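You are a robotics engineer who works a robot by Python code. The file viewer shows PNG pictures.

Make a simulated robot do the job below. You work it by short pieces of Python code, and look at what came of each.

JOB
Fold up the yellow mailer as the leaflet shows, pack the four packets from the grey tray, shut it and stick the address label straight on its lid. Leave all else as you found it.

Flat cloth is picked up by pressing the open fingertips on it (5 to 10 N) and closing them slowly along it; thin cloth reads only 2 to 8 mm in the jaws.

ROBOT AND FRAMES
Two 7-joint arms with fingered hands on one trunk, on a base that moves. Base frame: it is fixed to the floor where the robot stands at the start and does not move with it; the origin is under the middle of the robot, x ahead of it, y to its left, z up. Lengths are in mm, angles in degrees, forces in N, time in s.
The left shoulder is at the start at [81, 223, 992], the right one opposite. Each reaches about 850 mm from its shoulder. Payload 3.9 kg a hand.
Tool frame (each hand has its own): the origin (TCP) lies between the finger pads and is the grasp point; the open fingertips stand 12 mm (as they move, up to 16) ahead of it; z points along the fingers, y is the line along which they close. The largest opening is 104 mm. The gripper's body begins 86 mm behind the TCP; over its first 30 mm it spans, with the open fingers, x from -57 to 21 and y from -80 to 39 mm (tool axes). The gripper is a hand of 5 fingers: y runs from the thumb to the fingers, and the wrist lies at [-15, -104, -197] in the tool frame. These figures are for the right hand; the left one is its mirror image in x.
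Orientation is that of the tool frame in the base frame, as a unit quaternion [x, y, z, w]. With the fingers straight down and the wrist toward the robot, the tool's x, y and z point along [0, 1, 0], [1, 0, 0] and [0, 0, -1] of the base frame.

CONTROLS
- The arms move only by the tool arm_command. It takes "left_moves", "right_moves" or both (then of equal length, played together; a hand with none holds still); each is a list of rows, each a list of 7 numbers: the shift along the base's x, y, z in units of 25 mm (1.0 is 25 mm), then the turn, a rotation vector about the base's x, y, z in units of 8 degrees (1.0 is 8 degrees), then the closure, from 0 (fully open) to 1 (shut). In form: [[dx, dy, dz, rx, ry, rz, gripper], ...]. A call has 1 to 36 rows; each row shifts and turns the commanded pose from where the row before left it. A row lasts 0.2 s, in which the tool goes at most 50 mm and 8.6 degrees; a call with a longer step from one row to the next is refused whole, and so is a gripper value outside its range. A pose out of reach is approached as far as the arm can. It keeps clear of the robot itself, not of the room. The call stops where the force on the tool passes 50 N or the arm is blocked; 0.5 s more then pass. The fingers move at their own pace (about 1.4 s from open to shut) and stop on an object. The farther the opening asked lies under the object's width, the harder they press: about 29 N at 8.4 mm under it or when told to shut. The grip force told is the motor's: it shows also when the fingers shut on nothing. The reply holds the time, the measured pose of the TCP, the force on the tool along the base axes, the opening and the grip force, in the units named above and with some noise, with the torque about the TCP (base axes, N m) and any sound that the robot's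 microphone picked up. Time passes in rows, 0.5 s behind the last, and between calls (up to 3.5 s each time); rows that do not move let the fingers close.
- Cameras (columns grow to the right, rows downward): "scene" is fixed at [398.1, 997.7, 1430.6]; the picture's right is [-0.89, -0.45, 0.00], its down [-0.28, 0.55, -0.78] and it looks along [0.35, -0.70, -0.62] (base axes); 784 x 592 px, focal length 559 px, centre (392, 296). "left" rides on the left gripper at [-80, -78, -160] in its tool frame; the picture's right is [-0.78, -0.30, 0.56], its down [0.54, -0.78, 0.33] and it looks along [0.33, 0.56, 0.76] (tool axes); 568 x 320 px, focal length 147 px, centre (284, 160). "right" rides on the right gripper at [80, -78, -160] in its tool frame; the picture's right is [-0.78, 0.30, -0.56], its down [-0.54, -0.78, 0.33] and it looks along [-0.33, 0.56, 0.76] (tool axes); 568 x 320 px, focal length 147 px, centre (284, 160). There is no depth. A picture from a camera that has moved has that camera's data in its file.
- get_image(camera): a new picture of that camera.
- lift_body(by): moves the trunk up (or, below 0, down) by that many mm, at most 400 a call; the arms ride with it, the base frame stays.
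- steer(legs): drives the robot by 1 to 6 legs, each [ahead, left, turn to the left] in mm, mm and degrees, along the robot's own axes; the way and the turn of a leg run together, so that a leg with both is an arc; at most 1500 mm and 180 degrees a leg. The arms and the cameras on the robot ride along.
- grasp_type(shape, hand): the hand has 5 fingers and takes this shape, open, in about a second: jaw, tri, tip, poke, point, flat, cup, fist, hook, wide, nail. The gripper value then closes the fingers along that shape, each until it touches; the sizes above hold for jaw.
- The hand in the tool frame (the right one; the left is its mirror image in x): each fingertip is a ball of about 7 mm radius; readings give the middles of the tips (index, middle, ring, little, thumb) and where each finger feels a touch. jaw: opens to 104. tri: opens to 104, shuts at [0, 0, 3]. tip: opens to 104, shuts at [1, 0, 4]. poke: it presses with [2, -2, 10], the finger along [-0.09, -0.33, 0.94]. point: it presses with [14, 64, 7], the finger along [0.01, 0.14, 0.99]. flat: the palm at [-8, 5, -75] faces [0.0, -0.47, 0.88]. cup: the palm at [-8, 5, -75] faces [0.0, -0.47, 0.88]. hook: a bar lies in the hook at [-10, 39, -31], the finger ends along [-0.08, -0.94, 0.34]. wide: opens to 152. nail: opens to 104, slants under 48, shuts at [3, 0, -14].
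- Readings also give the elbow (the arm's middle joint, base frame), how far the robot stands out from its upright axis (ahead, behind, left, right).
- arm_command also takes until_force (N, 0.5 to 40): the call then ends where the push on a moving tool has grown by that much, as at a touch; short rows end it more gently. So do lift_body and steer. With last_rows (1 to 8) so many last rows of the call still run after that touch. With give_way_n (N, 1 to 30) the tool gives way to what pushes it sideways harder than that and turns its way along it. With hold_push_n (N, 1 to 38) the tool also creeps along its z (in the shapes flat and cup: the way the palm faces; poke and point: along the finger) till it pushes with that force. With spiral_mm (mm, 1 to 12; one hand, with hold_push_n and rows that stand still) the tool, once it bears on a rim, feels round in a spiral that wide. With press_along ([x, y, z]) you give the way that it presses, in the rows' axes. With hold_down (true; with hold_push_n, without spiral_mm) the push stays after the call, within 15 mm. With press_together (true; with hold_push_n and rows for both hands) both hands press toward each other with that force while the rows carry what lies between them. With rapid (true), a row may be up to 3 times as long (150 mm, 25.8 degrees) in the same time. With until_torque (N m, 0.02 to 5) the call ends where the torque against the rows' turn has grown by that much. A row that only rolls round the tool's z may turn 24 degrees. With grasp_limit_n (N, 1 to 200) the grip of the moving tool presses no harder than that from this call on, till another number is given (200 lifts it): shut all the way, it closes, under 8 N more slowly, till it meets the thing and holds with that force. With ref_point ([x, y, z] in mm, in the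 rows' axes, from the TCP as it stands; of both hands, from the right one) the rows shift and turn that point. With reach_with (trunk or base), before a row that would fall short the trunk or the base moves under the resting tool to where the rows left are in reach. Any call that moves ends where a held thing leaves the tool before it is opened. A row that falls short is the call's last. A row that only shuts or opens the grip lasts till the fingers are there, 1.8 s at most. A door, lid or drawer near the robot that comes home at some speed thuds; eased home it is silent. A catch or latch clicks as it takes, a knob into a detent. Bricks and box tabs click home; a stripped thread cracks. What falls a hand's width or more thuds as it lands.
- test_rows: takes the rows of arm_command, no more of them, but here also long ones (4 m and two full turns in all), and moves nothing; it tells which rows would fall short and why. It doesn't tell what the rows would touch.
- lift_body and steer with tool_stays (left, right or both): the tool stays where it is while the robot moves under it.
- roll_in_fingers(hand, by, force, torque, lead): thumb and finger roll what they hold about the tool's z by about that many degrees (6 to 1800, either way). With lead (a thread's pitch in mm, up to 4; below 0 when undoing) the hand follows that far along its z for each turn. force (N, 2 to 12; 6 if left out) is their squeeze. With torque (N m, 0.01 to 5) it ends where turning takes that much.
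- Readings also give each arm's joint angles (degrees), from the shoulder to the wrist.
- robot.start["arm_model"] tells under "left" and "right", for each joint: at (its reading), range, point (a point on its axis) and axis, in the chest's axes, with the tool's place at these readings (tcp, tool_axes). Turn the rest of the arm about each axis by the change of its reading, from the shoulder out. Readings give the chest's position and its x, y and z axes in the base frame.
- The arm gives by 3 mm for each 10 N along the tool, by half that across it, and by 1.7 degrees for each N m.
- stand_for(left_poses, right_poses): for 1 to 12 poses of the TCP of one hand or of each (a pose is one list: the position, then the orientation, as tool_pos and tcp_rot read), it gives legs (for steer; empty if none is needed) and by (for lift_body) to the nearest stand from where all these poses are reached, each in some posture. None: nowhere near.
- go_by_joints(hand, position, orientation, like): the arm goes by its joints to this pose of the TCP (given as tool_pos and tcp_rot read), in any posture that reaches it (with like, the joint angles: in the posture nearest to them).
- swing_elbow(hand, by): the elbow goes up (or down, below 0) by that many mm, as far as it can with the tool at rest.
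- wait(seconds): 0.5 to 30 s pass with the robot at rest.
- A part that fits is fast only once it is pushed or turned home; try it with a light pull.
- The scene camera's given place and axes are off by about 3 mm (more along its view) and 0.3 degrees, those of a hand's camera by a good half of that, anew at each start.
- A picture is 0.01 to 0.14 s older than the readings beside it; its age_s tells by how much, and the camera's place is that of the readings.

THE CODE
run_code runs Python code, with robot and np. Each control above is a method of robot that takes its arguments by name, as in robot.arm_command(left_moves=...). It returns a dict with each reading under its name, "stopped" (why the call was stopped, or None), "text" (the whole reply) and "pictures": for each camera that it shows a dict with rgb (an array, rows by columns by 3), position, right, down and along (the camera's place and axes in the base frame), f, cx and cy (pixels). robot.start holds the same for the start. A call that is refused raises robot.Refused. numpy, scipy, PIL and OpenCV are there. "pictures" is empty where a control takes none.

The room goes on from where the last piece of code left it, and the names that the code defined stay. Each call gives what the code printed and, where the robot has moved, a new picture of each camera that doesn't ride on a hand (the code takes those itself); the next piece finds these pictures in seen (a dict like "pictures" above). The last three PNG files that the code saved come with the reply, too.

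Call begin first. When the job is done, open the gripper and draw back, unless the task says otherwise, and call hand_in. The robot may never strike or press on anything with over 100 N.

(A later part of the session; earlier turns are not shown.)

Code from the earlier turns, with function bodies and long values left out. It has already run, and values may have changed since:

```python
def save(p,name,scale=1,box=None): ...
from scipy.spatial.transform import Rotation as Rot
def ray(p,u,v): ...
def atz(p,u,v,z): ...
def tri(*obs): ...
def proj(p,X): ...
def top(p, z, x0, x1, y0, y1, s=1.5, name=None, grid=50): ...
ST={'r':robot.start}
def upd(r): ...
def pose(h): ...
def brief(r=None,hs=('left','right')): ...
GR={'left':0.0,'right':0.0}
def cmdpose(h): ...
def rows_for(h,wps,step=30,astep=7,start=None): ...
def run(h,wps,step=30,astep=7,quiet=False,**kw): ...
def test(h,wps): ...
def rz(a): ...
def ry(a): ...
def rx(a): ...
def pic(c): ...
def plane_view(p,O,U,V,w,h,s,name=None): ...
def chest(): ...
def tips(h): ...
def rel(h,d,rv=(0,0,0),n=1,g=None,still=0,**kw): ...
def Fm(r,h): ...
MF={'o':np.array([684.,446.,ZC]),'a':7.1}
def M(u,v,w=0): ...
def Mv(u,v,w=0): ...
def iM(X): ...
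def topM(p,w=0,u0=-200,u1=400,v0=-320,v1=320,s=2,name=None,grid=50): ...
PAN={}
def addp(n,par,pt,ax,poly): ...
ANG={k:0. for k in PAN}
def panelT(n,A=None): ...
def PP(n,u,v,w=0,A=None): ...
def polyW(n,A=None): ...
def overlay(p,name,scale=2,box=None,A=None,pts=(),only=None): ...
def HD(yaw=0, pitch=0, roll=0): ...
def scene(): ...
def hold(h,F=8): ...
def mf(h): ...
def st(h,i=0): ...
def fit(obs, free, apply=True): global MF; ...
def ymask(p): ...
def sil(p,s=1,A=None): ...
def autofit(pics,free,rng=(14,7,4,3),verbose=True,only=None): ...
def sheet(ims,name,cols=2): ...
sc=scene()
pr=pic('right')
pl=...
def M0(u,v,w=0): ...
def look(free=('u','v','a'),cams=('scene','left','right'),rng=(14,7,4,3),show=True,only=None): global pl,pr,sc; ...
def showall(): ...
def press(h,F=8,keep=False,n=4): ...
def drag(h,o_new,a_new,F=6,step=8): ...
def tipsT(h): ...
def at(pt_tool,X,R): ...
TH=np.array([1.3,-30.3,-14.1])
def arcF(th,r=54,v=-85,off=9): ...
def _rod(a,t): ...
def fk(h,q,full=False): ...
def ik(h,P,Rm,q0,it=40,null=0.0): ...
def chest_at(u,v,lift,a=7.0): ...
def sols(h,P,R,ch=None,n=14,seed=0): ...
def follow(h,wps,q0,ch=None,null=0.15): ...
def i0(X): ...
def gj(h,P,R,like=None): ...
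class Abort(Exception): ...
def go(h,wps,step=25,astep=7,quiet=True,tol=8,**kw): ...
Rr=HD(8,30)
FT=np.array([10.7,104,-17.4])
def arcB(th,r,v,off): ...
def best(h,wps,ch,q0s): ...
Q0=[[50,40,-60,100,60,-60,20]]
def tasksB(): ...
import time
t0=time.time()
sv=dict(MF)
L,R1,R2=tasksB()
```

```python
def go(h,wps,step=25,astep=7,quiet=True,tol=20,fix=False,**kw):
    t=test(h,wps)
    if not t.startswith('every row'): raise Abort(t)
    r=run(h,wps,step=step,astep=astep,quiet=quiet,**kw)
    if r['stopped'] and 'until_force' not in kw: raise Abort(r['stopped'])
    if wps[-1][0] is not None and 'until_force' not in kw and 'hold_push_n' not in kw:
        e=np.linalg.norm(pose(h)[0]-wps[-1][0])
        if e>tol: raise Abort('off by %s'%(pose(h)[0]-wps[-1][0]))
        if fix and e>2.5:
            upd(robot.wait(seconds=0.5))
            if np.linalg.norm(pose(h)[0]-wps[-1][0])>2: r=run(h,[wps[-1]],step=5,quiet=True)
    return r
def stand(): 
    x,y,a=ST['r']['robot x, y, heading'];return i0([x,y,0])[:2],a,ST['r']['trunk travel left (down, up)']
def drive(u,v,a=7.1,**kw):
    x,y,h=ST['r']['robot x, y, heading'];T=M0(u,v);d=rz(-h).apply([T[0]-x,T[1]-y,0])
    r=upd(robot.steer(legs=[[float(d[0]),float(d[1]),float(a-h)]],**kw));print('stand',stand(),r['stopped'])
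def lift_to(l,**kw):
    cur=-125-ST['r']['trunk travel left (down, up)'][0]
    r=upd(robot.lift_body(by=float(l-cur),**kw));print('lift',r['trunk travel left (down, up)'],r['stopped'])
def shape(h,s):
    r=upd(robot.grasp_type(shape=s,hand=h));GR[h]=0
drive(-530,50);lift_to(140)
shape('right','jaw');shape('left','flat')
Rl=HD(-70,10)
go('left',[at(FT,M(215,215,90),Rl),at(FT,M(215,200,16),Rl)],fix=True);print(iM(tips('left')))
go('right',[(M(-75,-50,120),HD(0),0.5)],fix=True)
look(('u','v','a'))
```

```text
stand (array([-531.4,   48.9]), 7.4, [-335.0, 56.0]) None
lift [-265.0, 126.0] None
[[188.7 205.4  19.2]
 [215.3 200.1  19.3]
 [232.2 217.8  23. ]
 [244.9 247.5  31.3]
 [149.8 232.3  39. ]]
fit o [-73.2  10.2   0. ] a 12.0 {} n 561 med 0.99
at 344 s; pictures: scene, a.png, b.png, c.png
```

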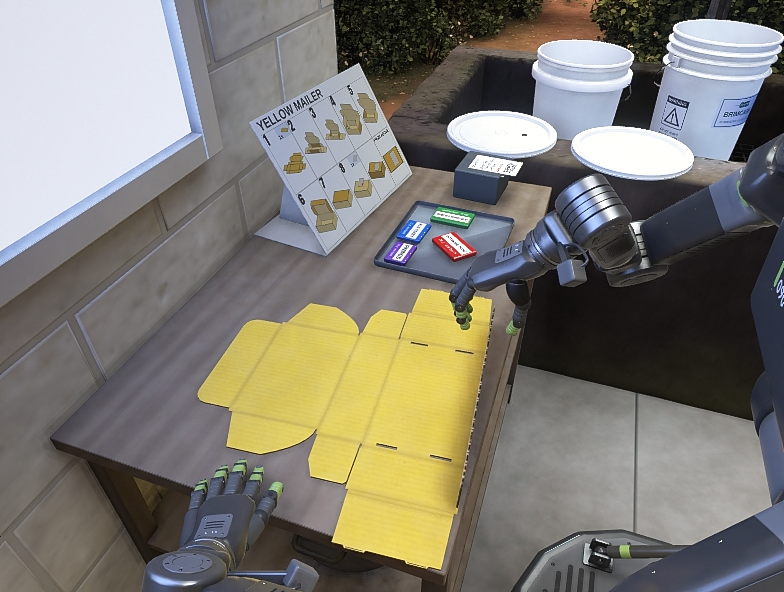

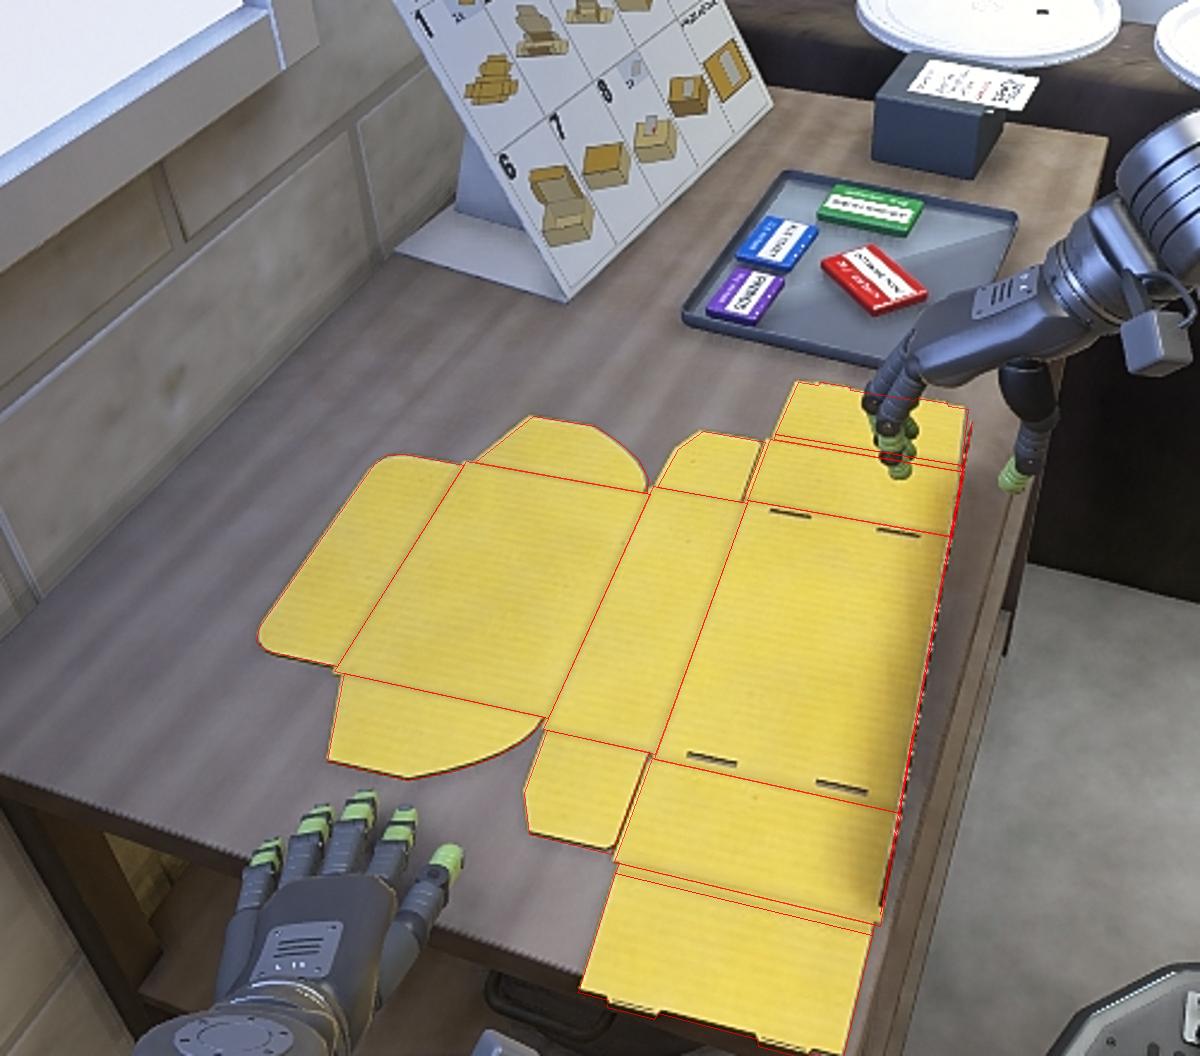

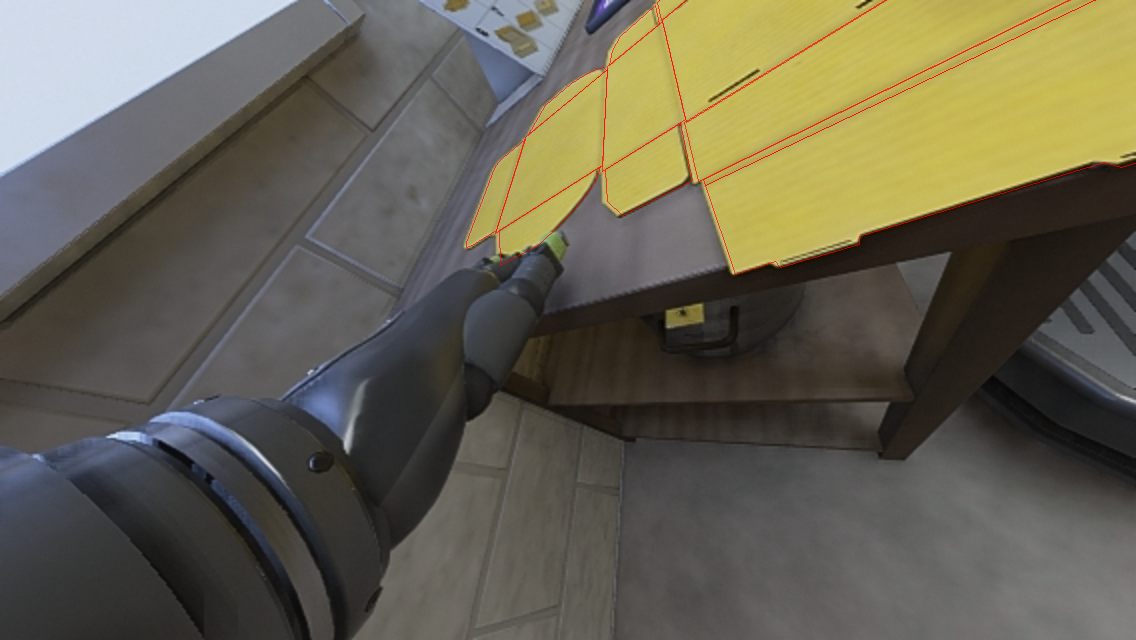

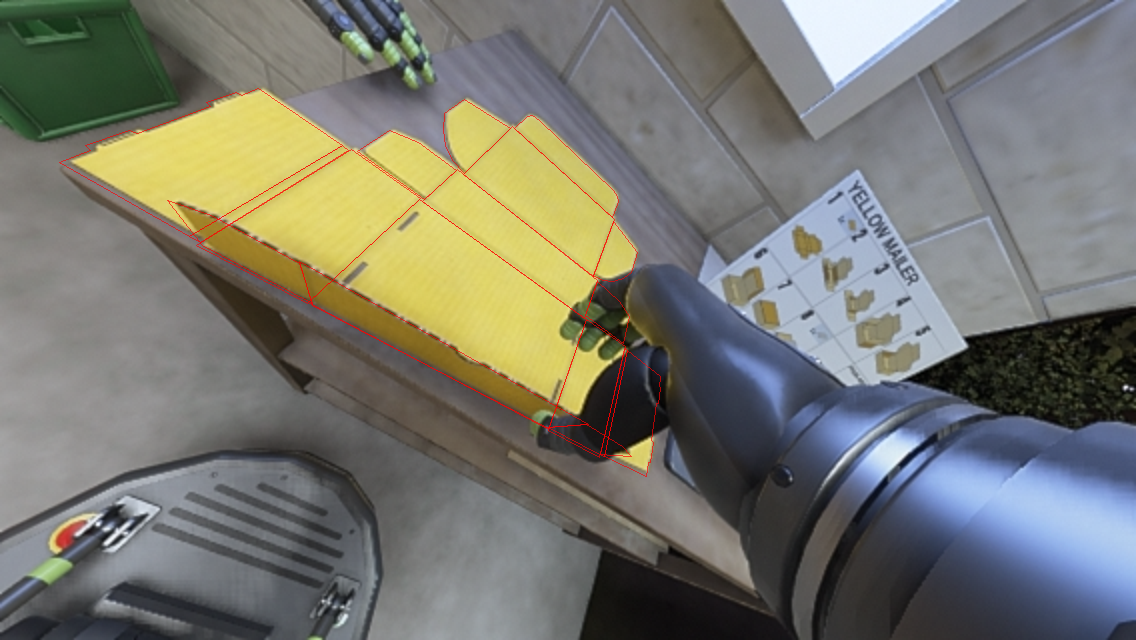

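```python
go('right',[(M(-74,-15,110),HD(0),0.55),(M(-74,-15,45),HD(0),0.55)],fix=True)
r=rel('right',[0,0,0],g=1.0,grasp_limit_n=15);r=rel('right',[0,0,0],still=2);st('right');print(r['right_gripper_width'],r['right_gripper_force'],tipsT('right'))
P0,R0_=pose('right');piv=M(357,0,0)
def tilt(a):
    Rr_=Rot.from_rotvec(Mv(0,1,0)*np.radians(a));return (piv+Rr_.apply(P0-piv),Rr_*R0_)
go('right',[tilt(5),tilt(10),tilt(15)],step=10);st('right')
look(None)
```

```text
right tip [-72.   -6.2  42.4] tcp [-74.2 -12.9  46.3] F [0.1 0.4 0.1] touch [[6.9, -3.3, 3.9], [-10.6, -2.9, 5.3], [-28.3, -3.3, 1.3], None, [-0.2, -5.9, 3.1]] stop  {}
0.0 15.2 [[  6.7   2.2   3.9]
 [-10.9   1.9   5. ]
 [-28.1   2.1   1.2]
 [-41.3   2.4 -11.9]
 [  0.6 -11.5   3.1]]
right tip [-46.2  -2.8 153. ] tcp [-47.1 -11.1 157.3] F [-0.6 -0.5  0.5] touch [[8.0, -1.9, 4.3], [-11.0, -3.1, 3.7], [-28.1, -4.0, 1.4], None, [0.9, -6.2, 2.9]] stop  {}
at 353 s; pictures: scene, a.png, b.png, c.png
```

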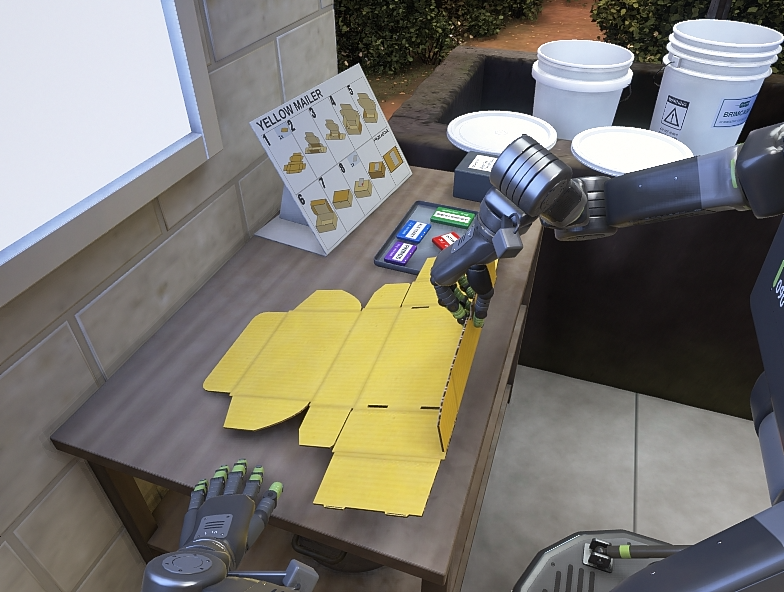

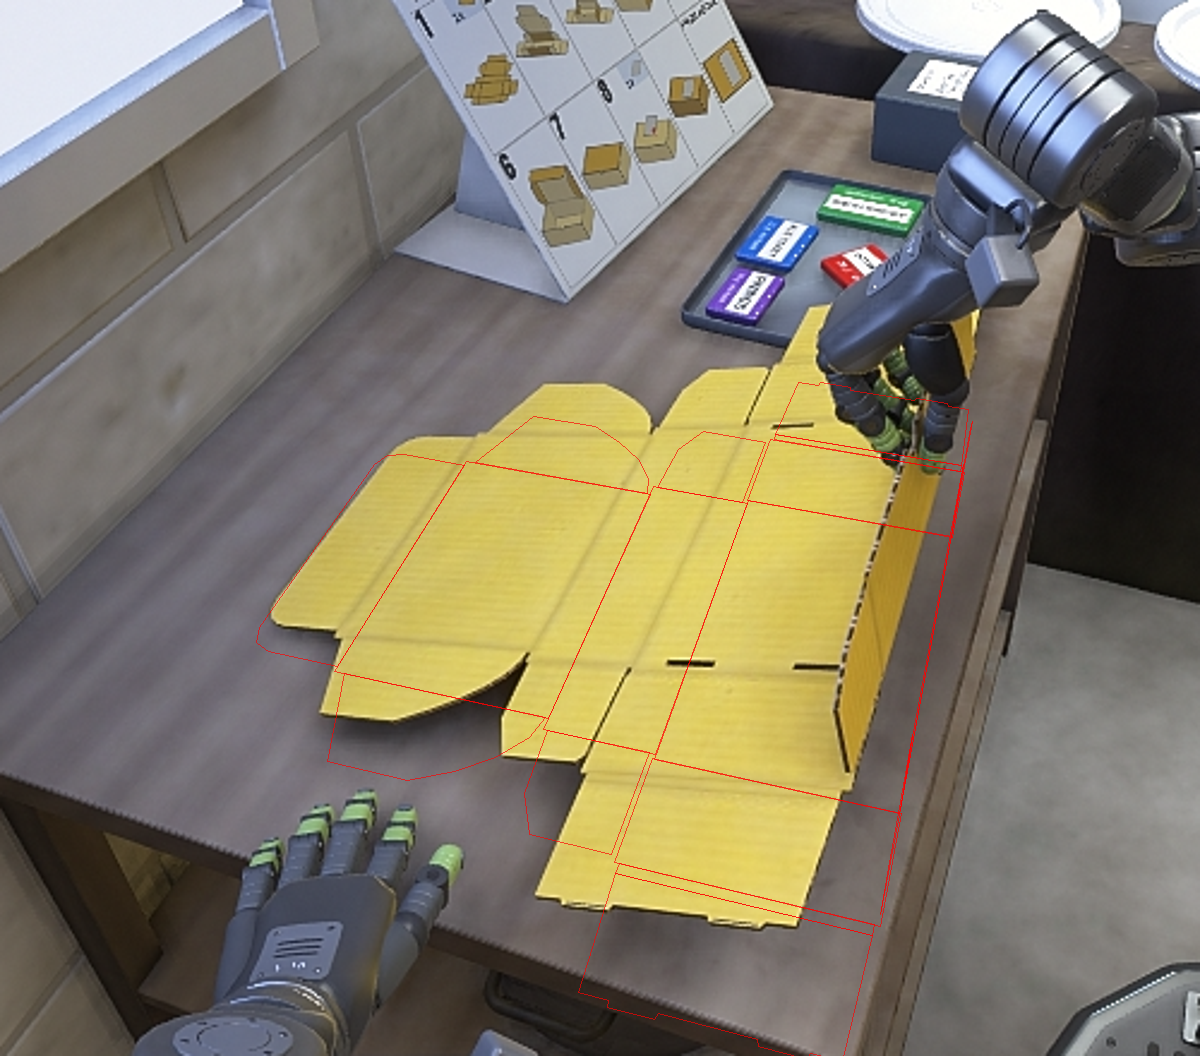

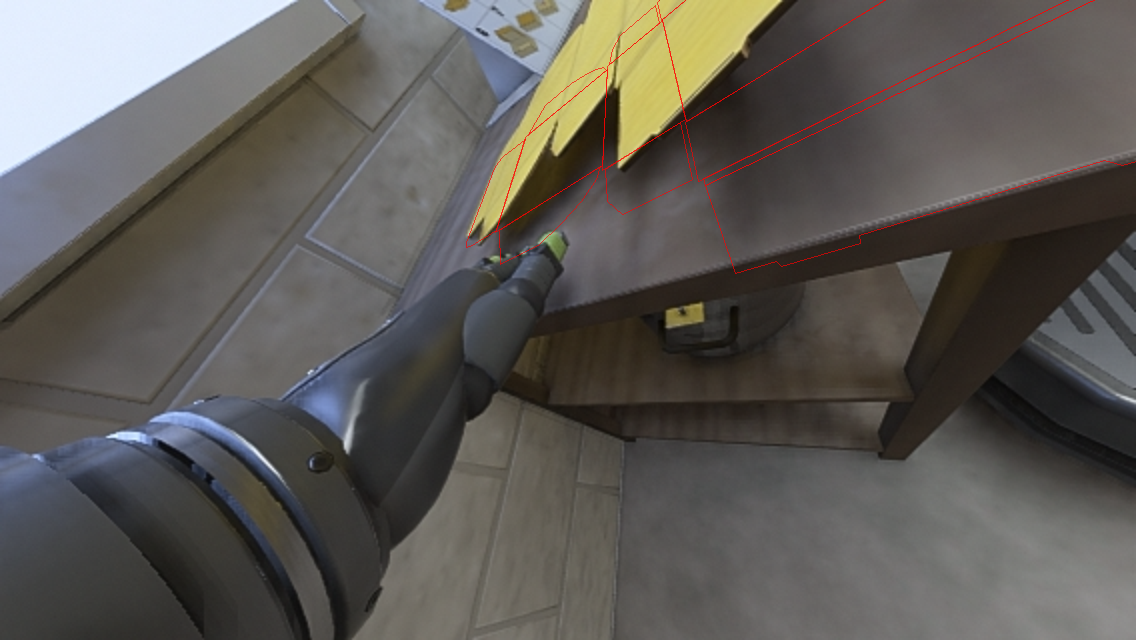

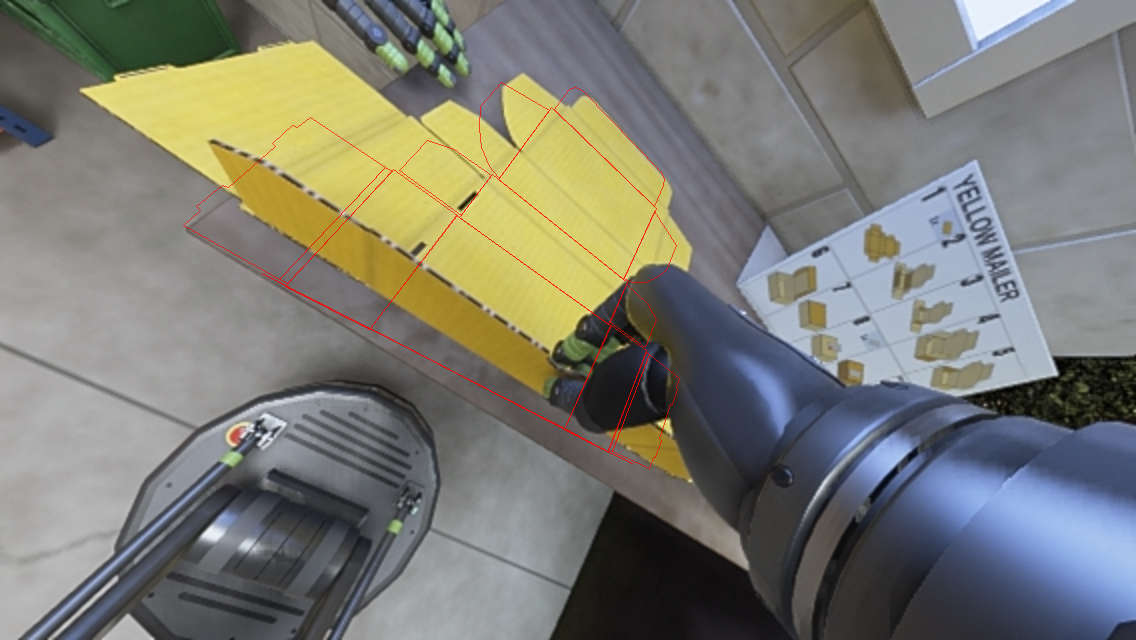

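```python
go('left',[at(FT,M(228,190,9),Rl)],step=10,fix=True);st('left',1)
go('left',[at(FT,M(228,105,9),Rl)],step=8);st('left',1);print(iM(tips('left')))
save(scene(),'a.png',2.4,(90,130,590,570))
go('right',[tilt(10),tilt(5),tilt(2)],step=10);st('right');st('left',1)
go('right',[tilt(0.2)],step=3);st('right');st('left',1)
save(scene(),'b.png',2.4,(90,130,590,570))
```

```text
left tip [228.5 188.2  10.6] tcp [182.8 279.4 -26.8] F [ 0.1 -1.  -0.3] touch None stop  {}
left tip [228.6 103.1   8.9] tcp [183.3 194.5 -28.3] F [-0.8  1.5 -0.7] touch None stop  {}
[[202.  108.4   8.7]
 [228.6 103.1   8.9]
 [245.6 120.7  12.7]
 [258.2 150.4  21.1]
 [163.1 135.3  28.4]]
right tip [-69.7  -6.4  56.8] tcp [-71.5 -13.3  60.8] F [ 0.2 -0.6  0.5] touch [[7.9, -1.3, 3.9], [-10.0, -2.6, 3.8], [-27.3, -4.6, 0.5], None, [-0.3, -5.8, 3.7]] stop  {}
left tip [229.1 102.7   9. ] tcp [183.7 194.1 -28.2] F [ 0.7  0.3 -1.2] touch [None, [8.7, 67.7, -66.2], None, None, None] stop  {}
right tip [-71.6  -5.5  43.7] tcp [-73.5 -12.3  47.6] F [-0.   0.4  1.7] touch [[8.5, -1.5, 5.5], [-9.8, -4.1, 4.4], [-25.9, -5.9, -0.5], None, [0.1, -5.7, 2.4]] stop  {}
left tip [227.6 102.6   9.5] tcp [183.7 194.1 -28.2] F [ 0.6 -0.  -0.6] touch [None, [8.8, 75.2, -59.3], None, None, None] stop  {}
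at 363 s; pictures: scene, a.png, b.png
```

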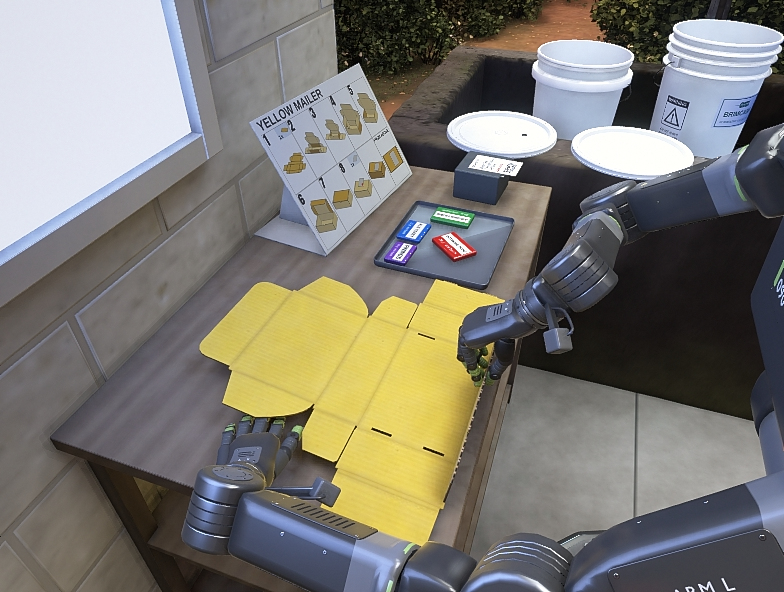

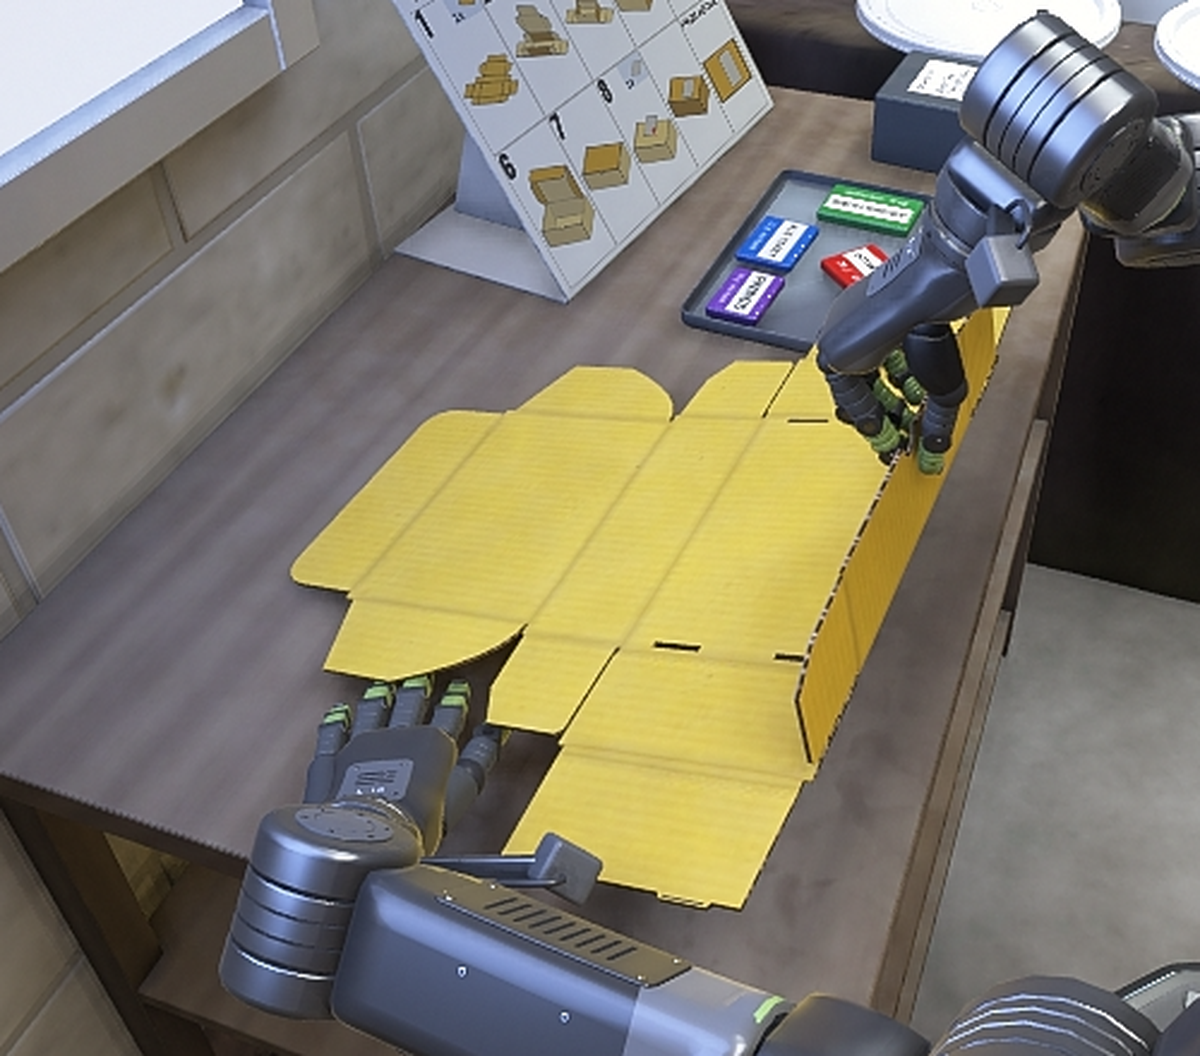

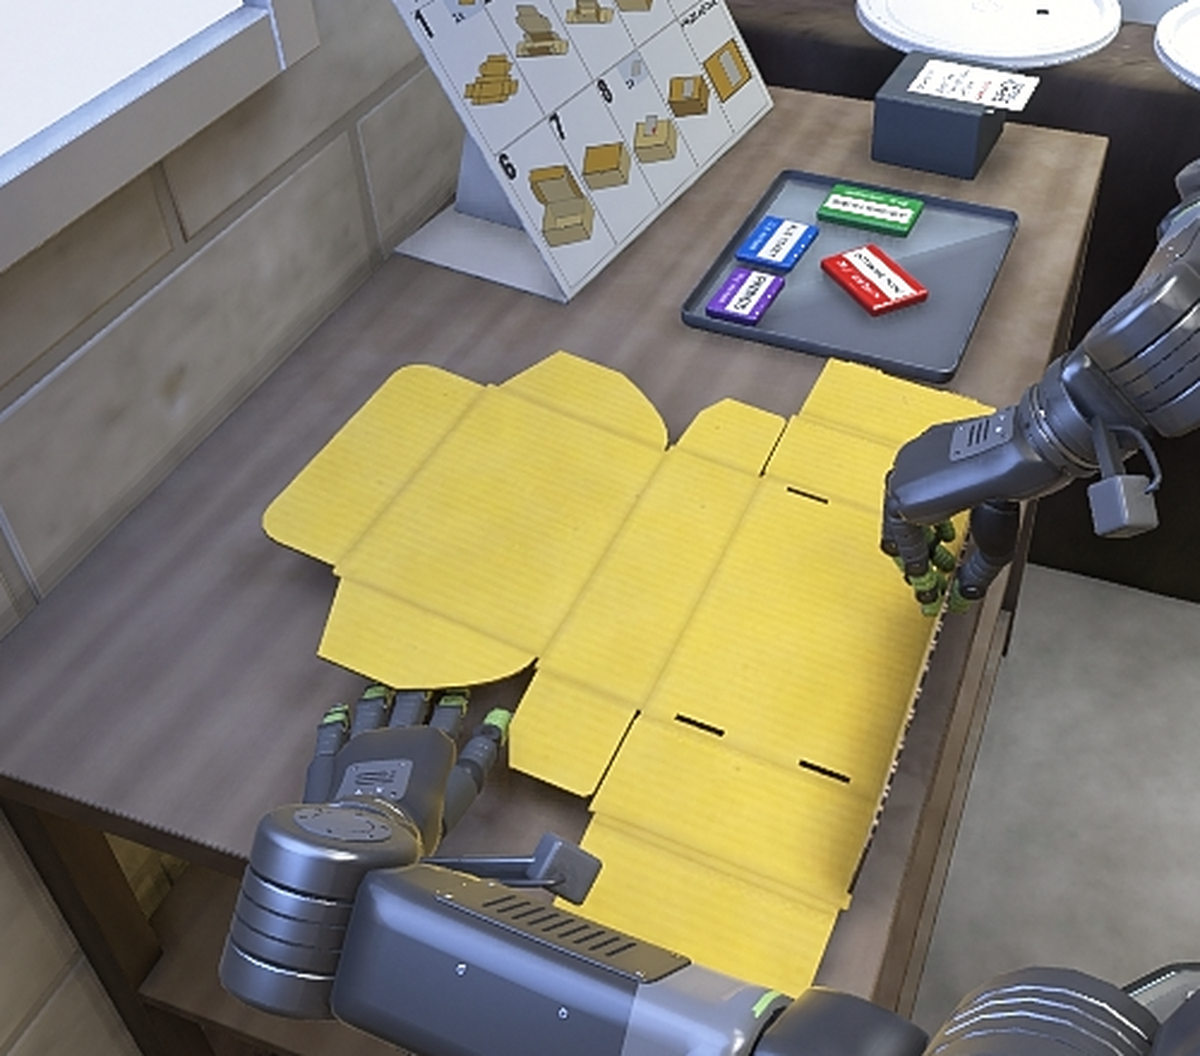

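```python
Rl=HD(-75,33)
go('left',[at(FT,M(228,100,35),HD(-72,22)),at(FT,M(225,70,58),Rl)],step=6,astep=3);st('left',1);st('right')
r=rel('right',[0,0,0],g=0.5,grasp_limit_n=200)
go('right',[(M(-74,-15,130),HD(0))])
shape('right','tip')
look(None)
```

```text
Traceback (most recent call last):
  File "code45", line 3, in <module>
    go('left',[at(FT,M(228,100,35),HD(-72,22)),at(FT,M(225,70,58),Rl)],step=6,astep=3);st('left',1);st('right')
    ~~^^^^^^^^^^^^^^^^^^^^^^^^^^^^^^^^^^^^^^^^^^^^^^^^^^^^^^^^^^^^^^^^^^^^^^^^^^^^^^^^
  File "code42", line 4, in go
    if not t.startswith('every row'): raise Abort(t)
                                      ^^^^^^^^^^^^^^
Abort: left hand would fall short: row 2 (row 2: the arm is stretched; short by 4.0 mm and 1.0 degrees; the last pose is in reach with the trunk moved by -100.0 mm; with reach_with the robot looks for a place from which the rows are in reach)
left fingertips at the last pose, as now bent (base frame): [[792.0, 562.0, 818.0], [817.0, 562.0, 824.0], [833.0, 581.0, 823.0], [841.0, 614.0, 821.0], [747.0, 589.0, 820.0]]
at 363 s; pictures: scene
```

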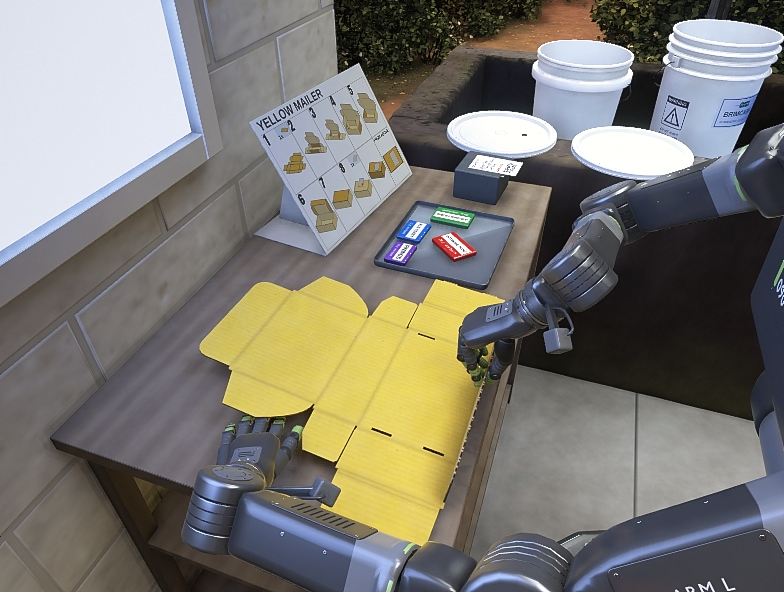

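```python
Rl=HD(-68,30)
go('left',[at(FT,M(226,100,35),HD(-69,21)),at(FT,M(220,70,58),Rl)],step=6,astep=3);st('left',1);st('right')
r=rel('right',[0,0,0],g=0.5,grasp_limit_n=200)
go('right',[(M(-74,-15,130),HD(0))])
shape('right','tip')
look(None)
```

```text
left tip [221.9  71.5  59.1] tcp [181.1 144.3  -6.5] F [4.5 2.7 1.2] touch [[-13.1, 70.7, -51.2], None, None, None, [-40.6, 37.4, -54.6]] stop  {}
right tip [-73.7  -6.9  41.8] tcp [-75.6 -13.7  45.7] F [-3.9 -3.7 -0.7] touch [[7.9, -2.4, 4.1], [-10.3, -5.2, 2.7], [-26.0, -6.9, -2.1], None, [0.2, -6.3, 3.8]] stop  {}
at 370 s; pictures: scene, a.png, b.png, c.png
```

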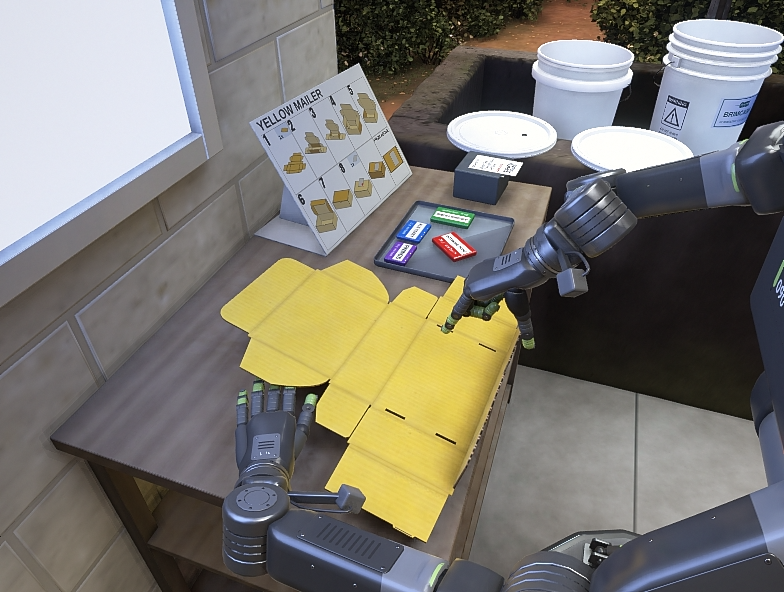

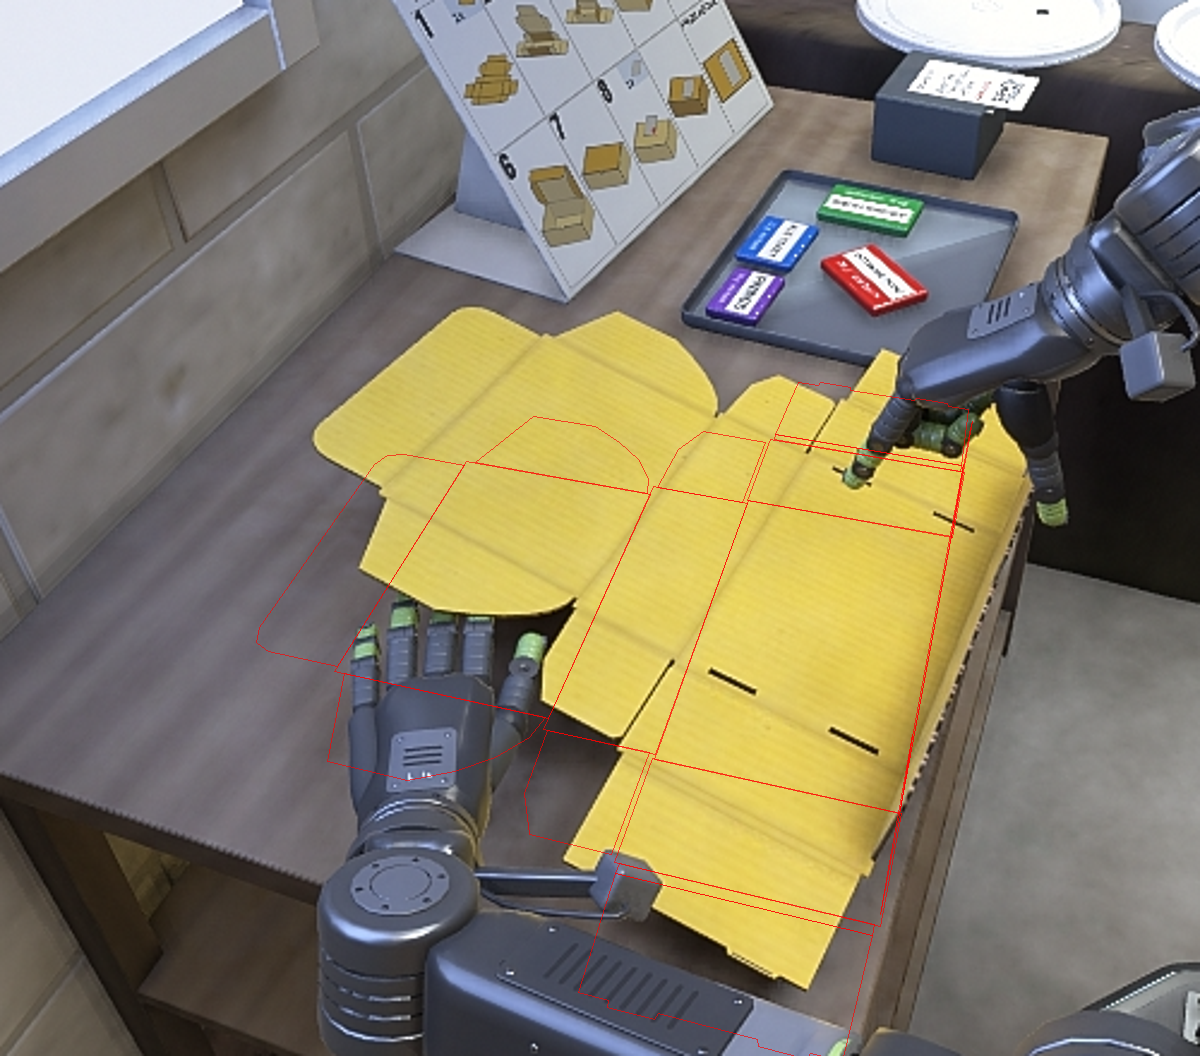

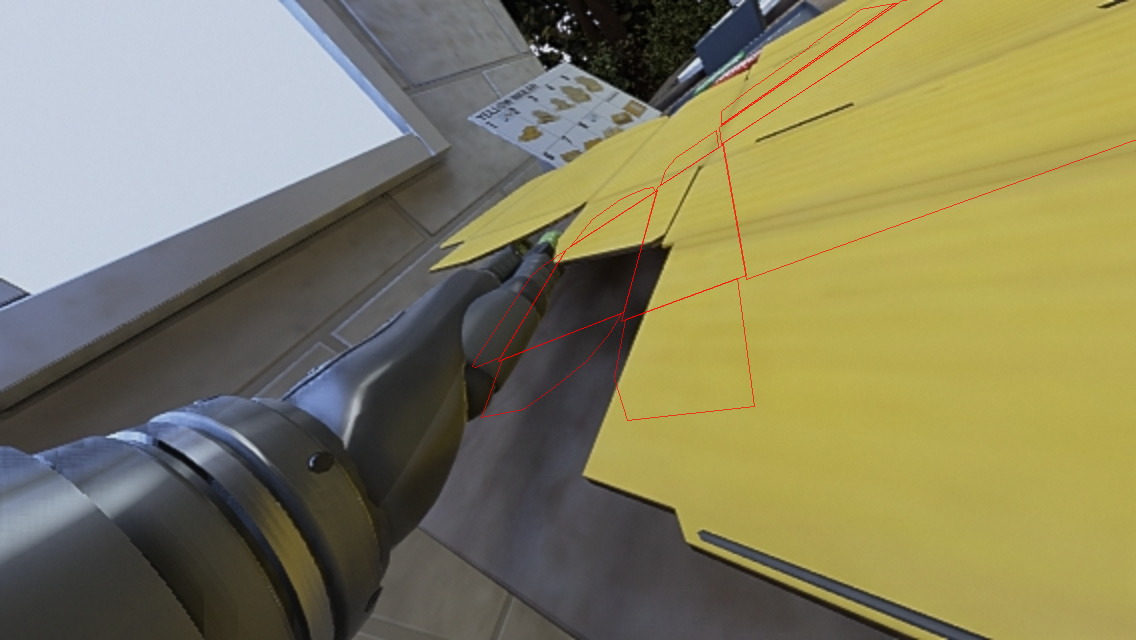

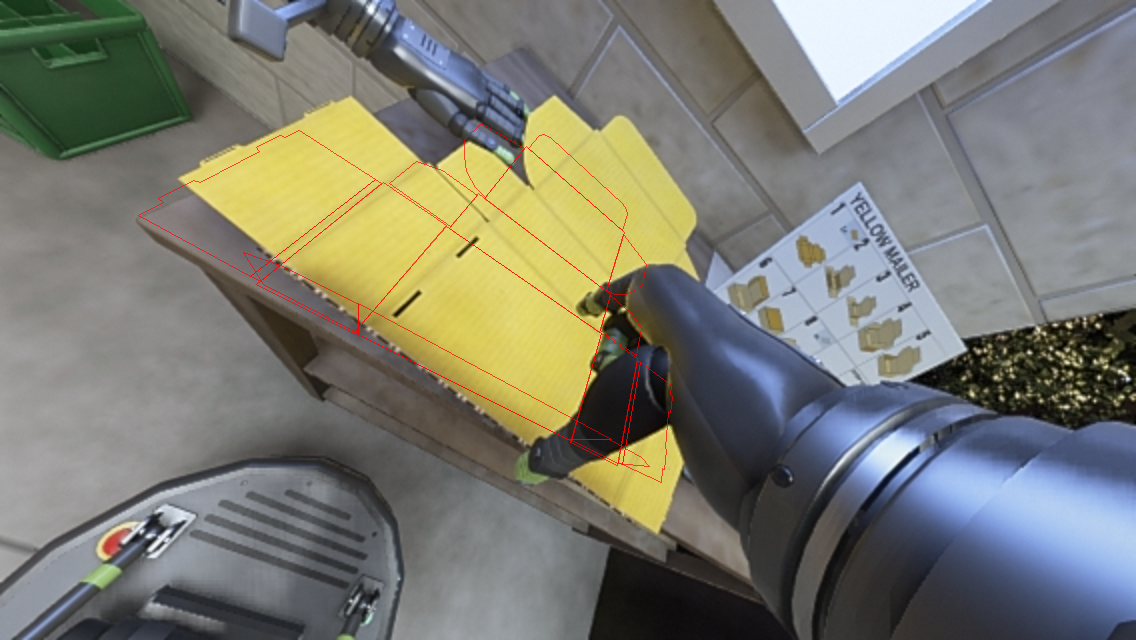

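```python
def panelT(n,A=None):
    A=A or ANG
    par,pt,ax,poly=PAN[n]
    if par is None:
        Ri=_rod(np.array([0,-1.,0]),np.radians(A['base']));pt=np.array([-74.,0,0]);return Ri,pt-Ri@pt
    R,t=panelT(par,A);Ri=_rod(ax,np.radians(A[n]))
    return R@Ri,t+R@(pt-Ri@pt)
def sp(x,y): return (x/2.4+90,y/2.4+130)
fit([(sc,'IL',-69,265.5,*sp(808,989)),(sc,'IL',69,265.5,*sp(565,860)),(sc,'DL',262,169,*sp(360,568)),(sc,'DR',262,-169,*sp(618,312)),(sc,'IR',69,-265.5,*sp(884,351)),(sc,'base',39,110.5,*sp(732,682)),(sc,'base',-39,110.5,*sp(854,741)),(sc,'base',-39,-110.5,*sp(953,522)),(pr,'IR',-69,-265.5,658/2,533/2),(pr,'IL',-69,265.5,179/2,179/2),(pr,'DL',262,169,556/2,96/2)],['u','v','a','base','B'])
autofit([sc,pr],['u','v','a','base','B','lid'],rng=(7,4,3));showall();print(iM(tips('left')))
```

```text
fit {'u': -14.1, 'v': -26.7, 'a': -8.5, 'base': 18.2, 'B': -1.5} res [ -3.4   8.6   0.5   4.2   0.3   0.8   1.1 -13.9   0.1 -10.5   0.7   0.4  -2.3   3.2  -0.9  -3.7   3.6   0.5  14.6  15.8  -1.4   0.4]
fit o [-85.9  -6.6   0. ] a 1.9 {'base': 15.0, 'B': 13.6, 'lid': -17.8} n 332 med 0.72
[[192.7 122.3  63.4]
 [217.  124.8  58.9]
 [230.2 146.3  62.5]
 [235.8 179.2  62.6]
 [142.3 146.2  61.7]]
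at 370 s; pictures: a.png, b.png, c.png
```

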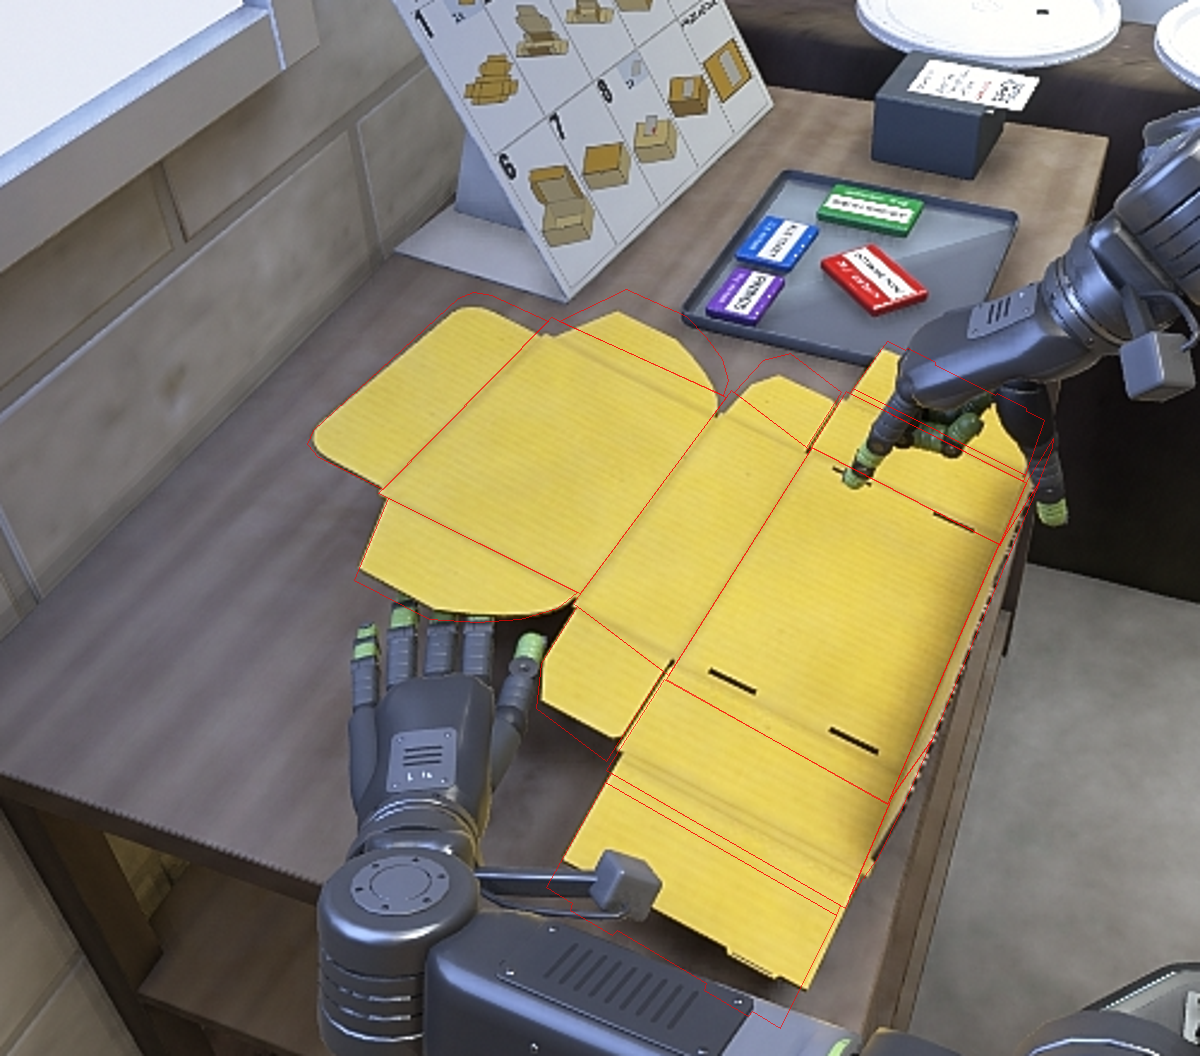

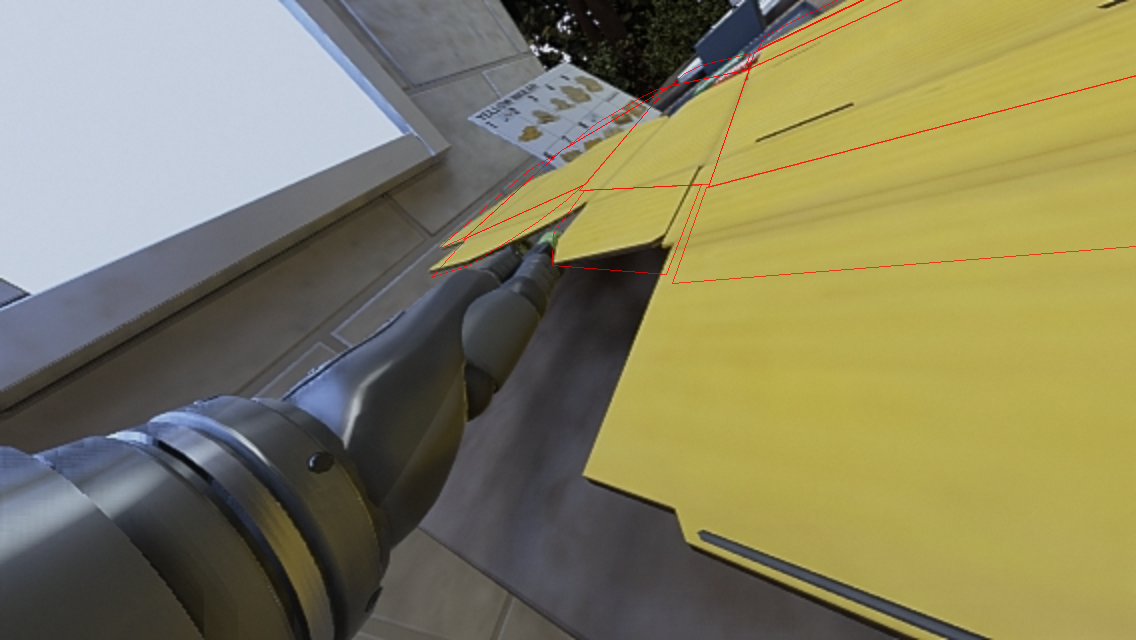

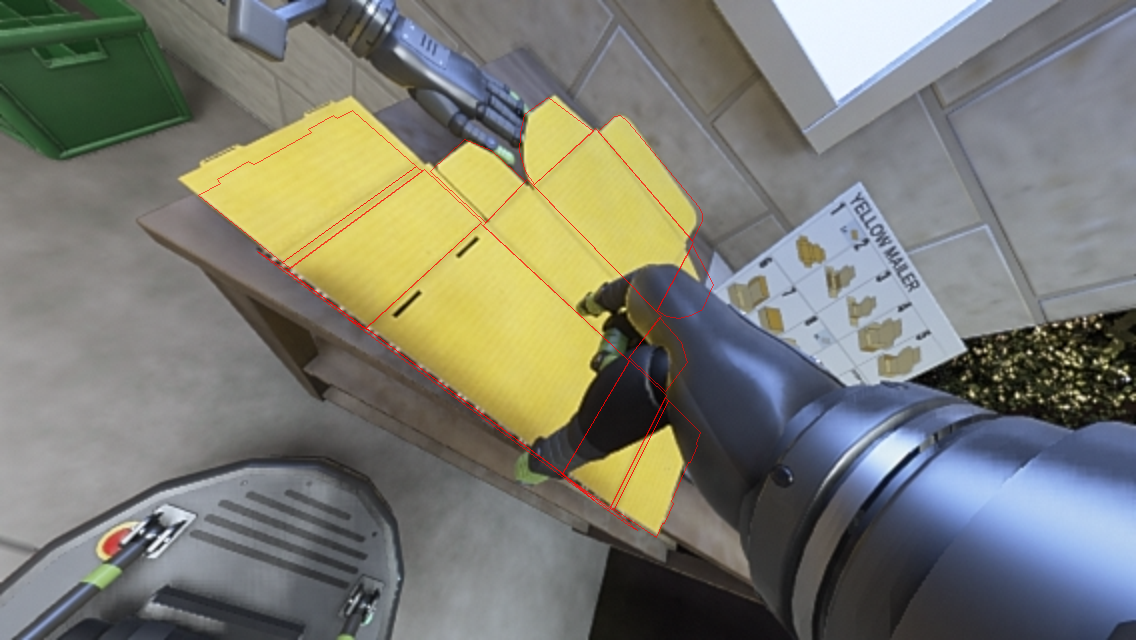

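```python
MF['o']=M0(-87,-15);MF['a']=3.0
go('right',[(M(-10,-20,150),HD(30)),(M(5,0,120),HD(85)),(M(5,0,60),HD(85))])
go('right',[(M(5,0,14),HD(85))],step=4);st('right');st('left',1)
press('right',18,keep=True,n=6)
ANG.update(base=0,B=22,lid=8,DL=8)
look(('u','v','a','B','lid','DL'),cams=('scene','right'));st('left',1);print(iM(tips('left')))
```

```text
right tip [14.  60.4 17. ] tcp [ 8.4  1.2 18.4] F [ 1.2 -0.6  6.4] touch [[-0.7, 59.1, 6.7], None, None, None, [-1.2, -60.3, 7.0]] stop  {}
left tip [219.8 128.8  57.8] tcp [168.5 194.8  -7.8] F [ 0.6  0.3 -3.1] touch [[-15.3, 75.8, -54.5], None, None, None, None] stop  {}
right tip [10.3 52.8  5. ] tcp [6.2 3.2 9.3] F [-1.  -0.1 11.4] touch [[2.8, 55.4, 9.2], None, None, None, [0.8, -62.1, 6.2]] stop  {}
fit o [-95.3 -12.8   0. ] a 1.1 {'B': 23.4, 'lid': 4.2, 'DL': 29.0} n 280 med 0.89
left tip [222.7 134.5  57.9] tcp [169.9 198.5  -8.3] F [ 0.5  0.8 -2.5] touch [[-15.1, 87.6, -42.3], None, None, None, None] stop  {}
[[199.2 133.4  59.3]
 [222.7 134.5  57.9]
 [236.3 155.9  60.8]
 [241.4 188.8  61. ]
 [148.4 154.5  60.3]]
at 381 s; pictures: scene, a.png, b.png, c.png
```

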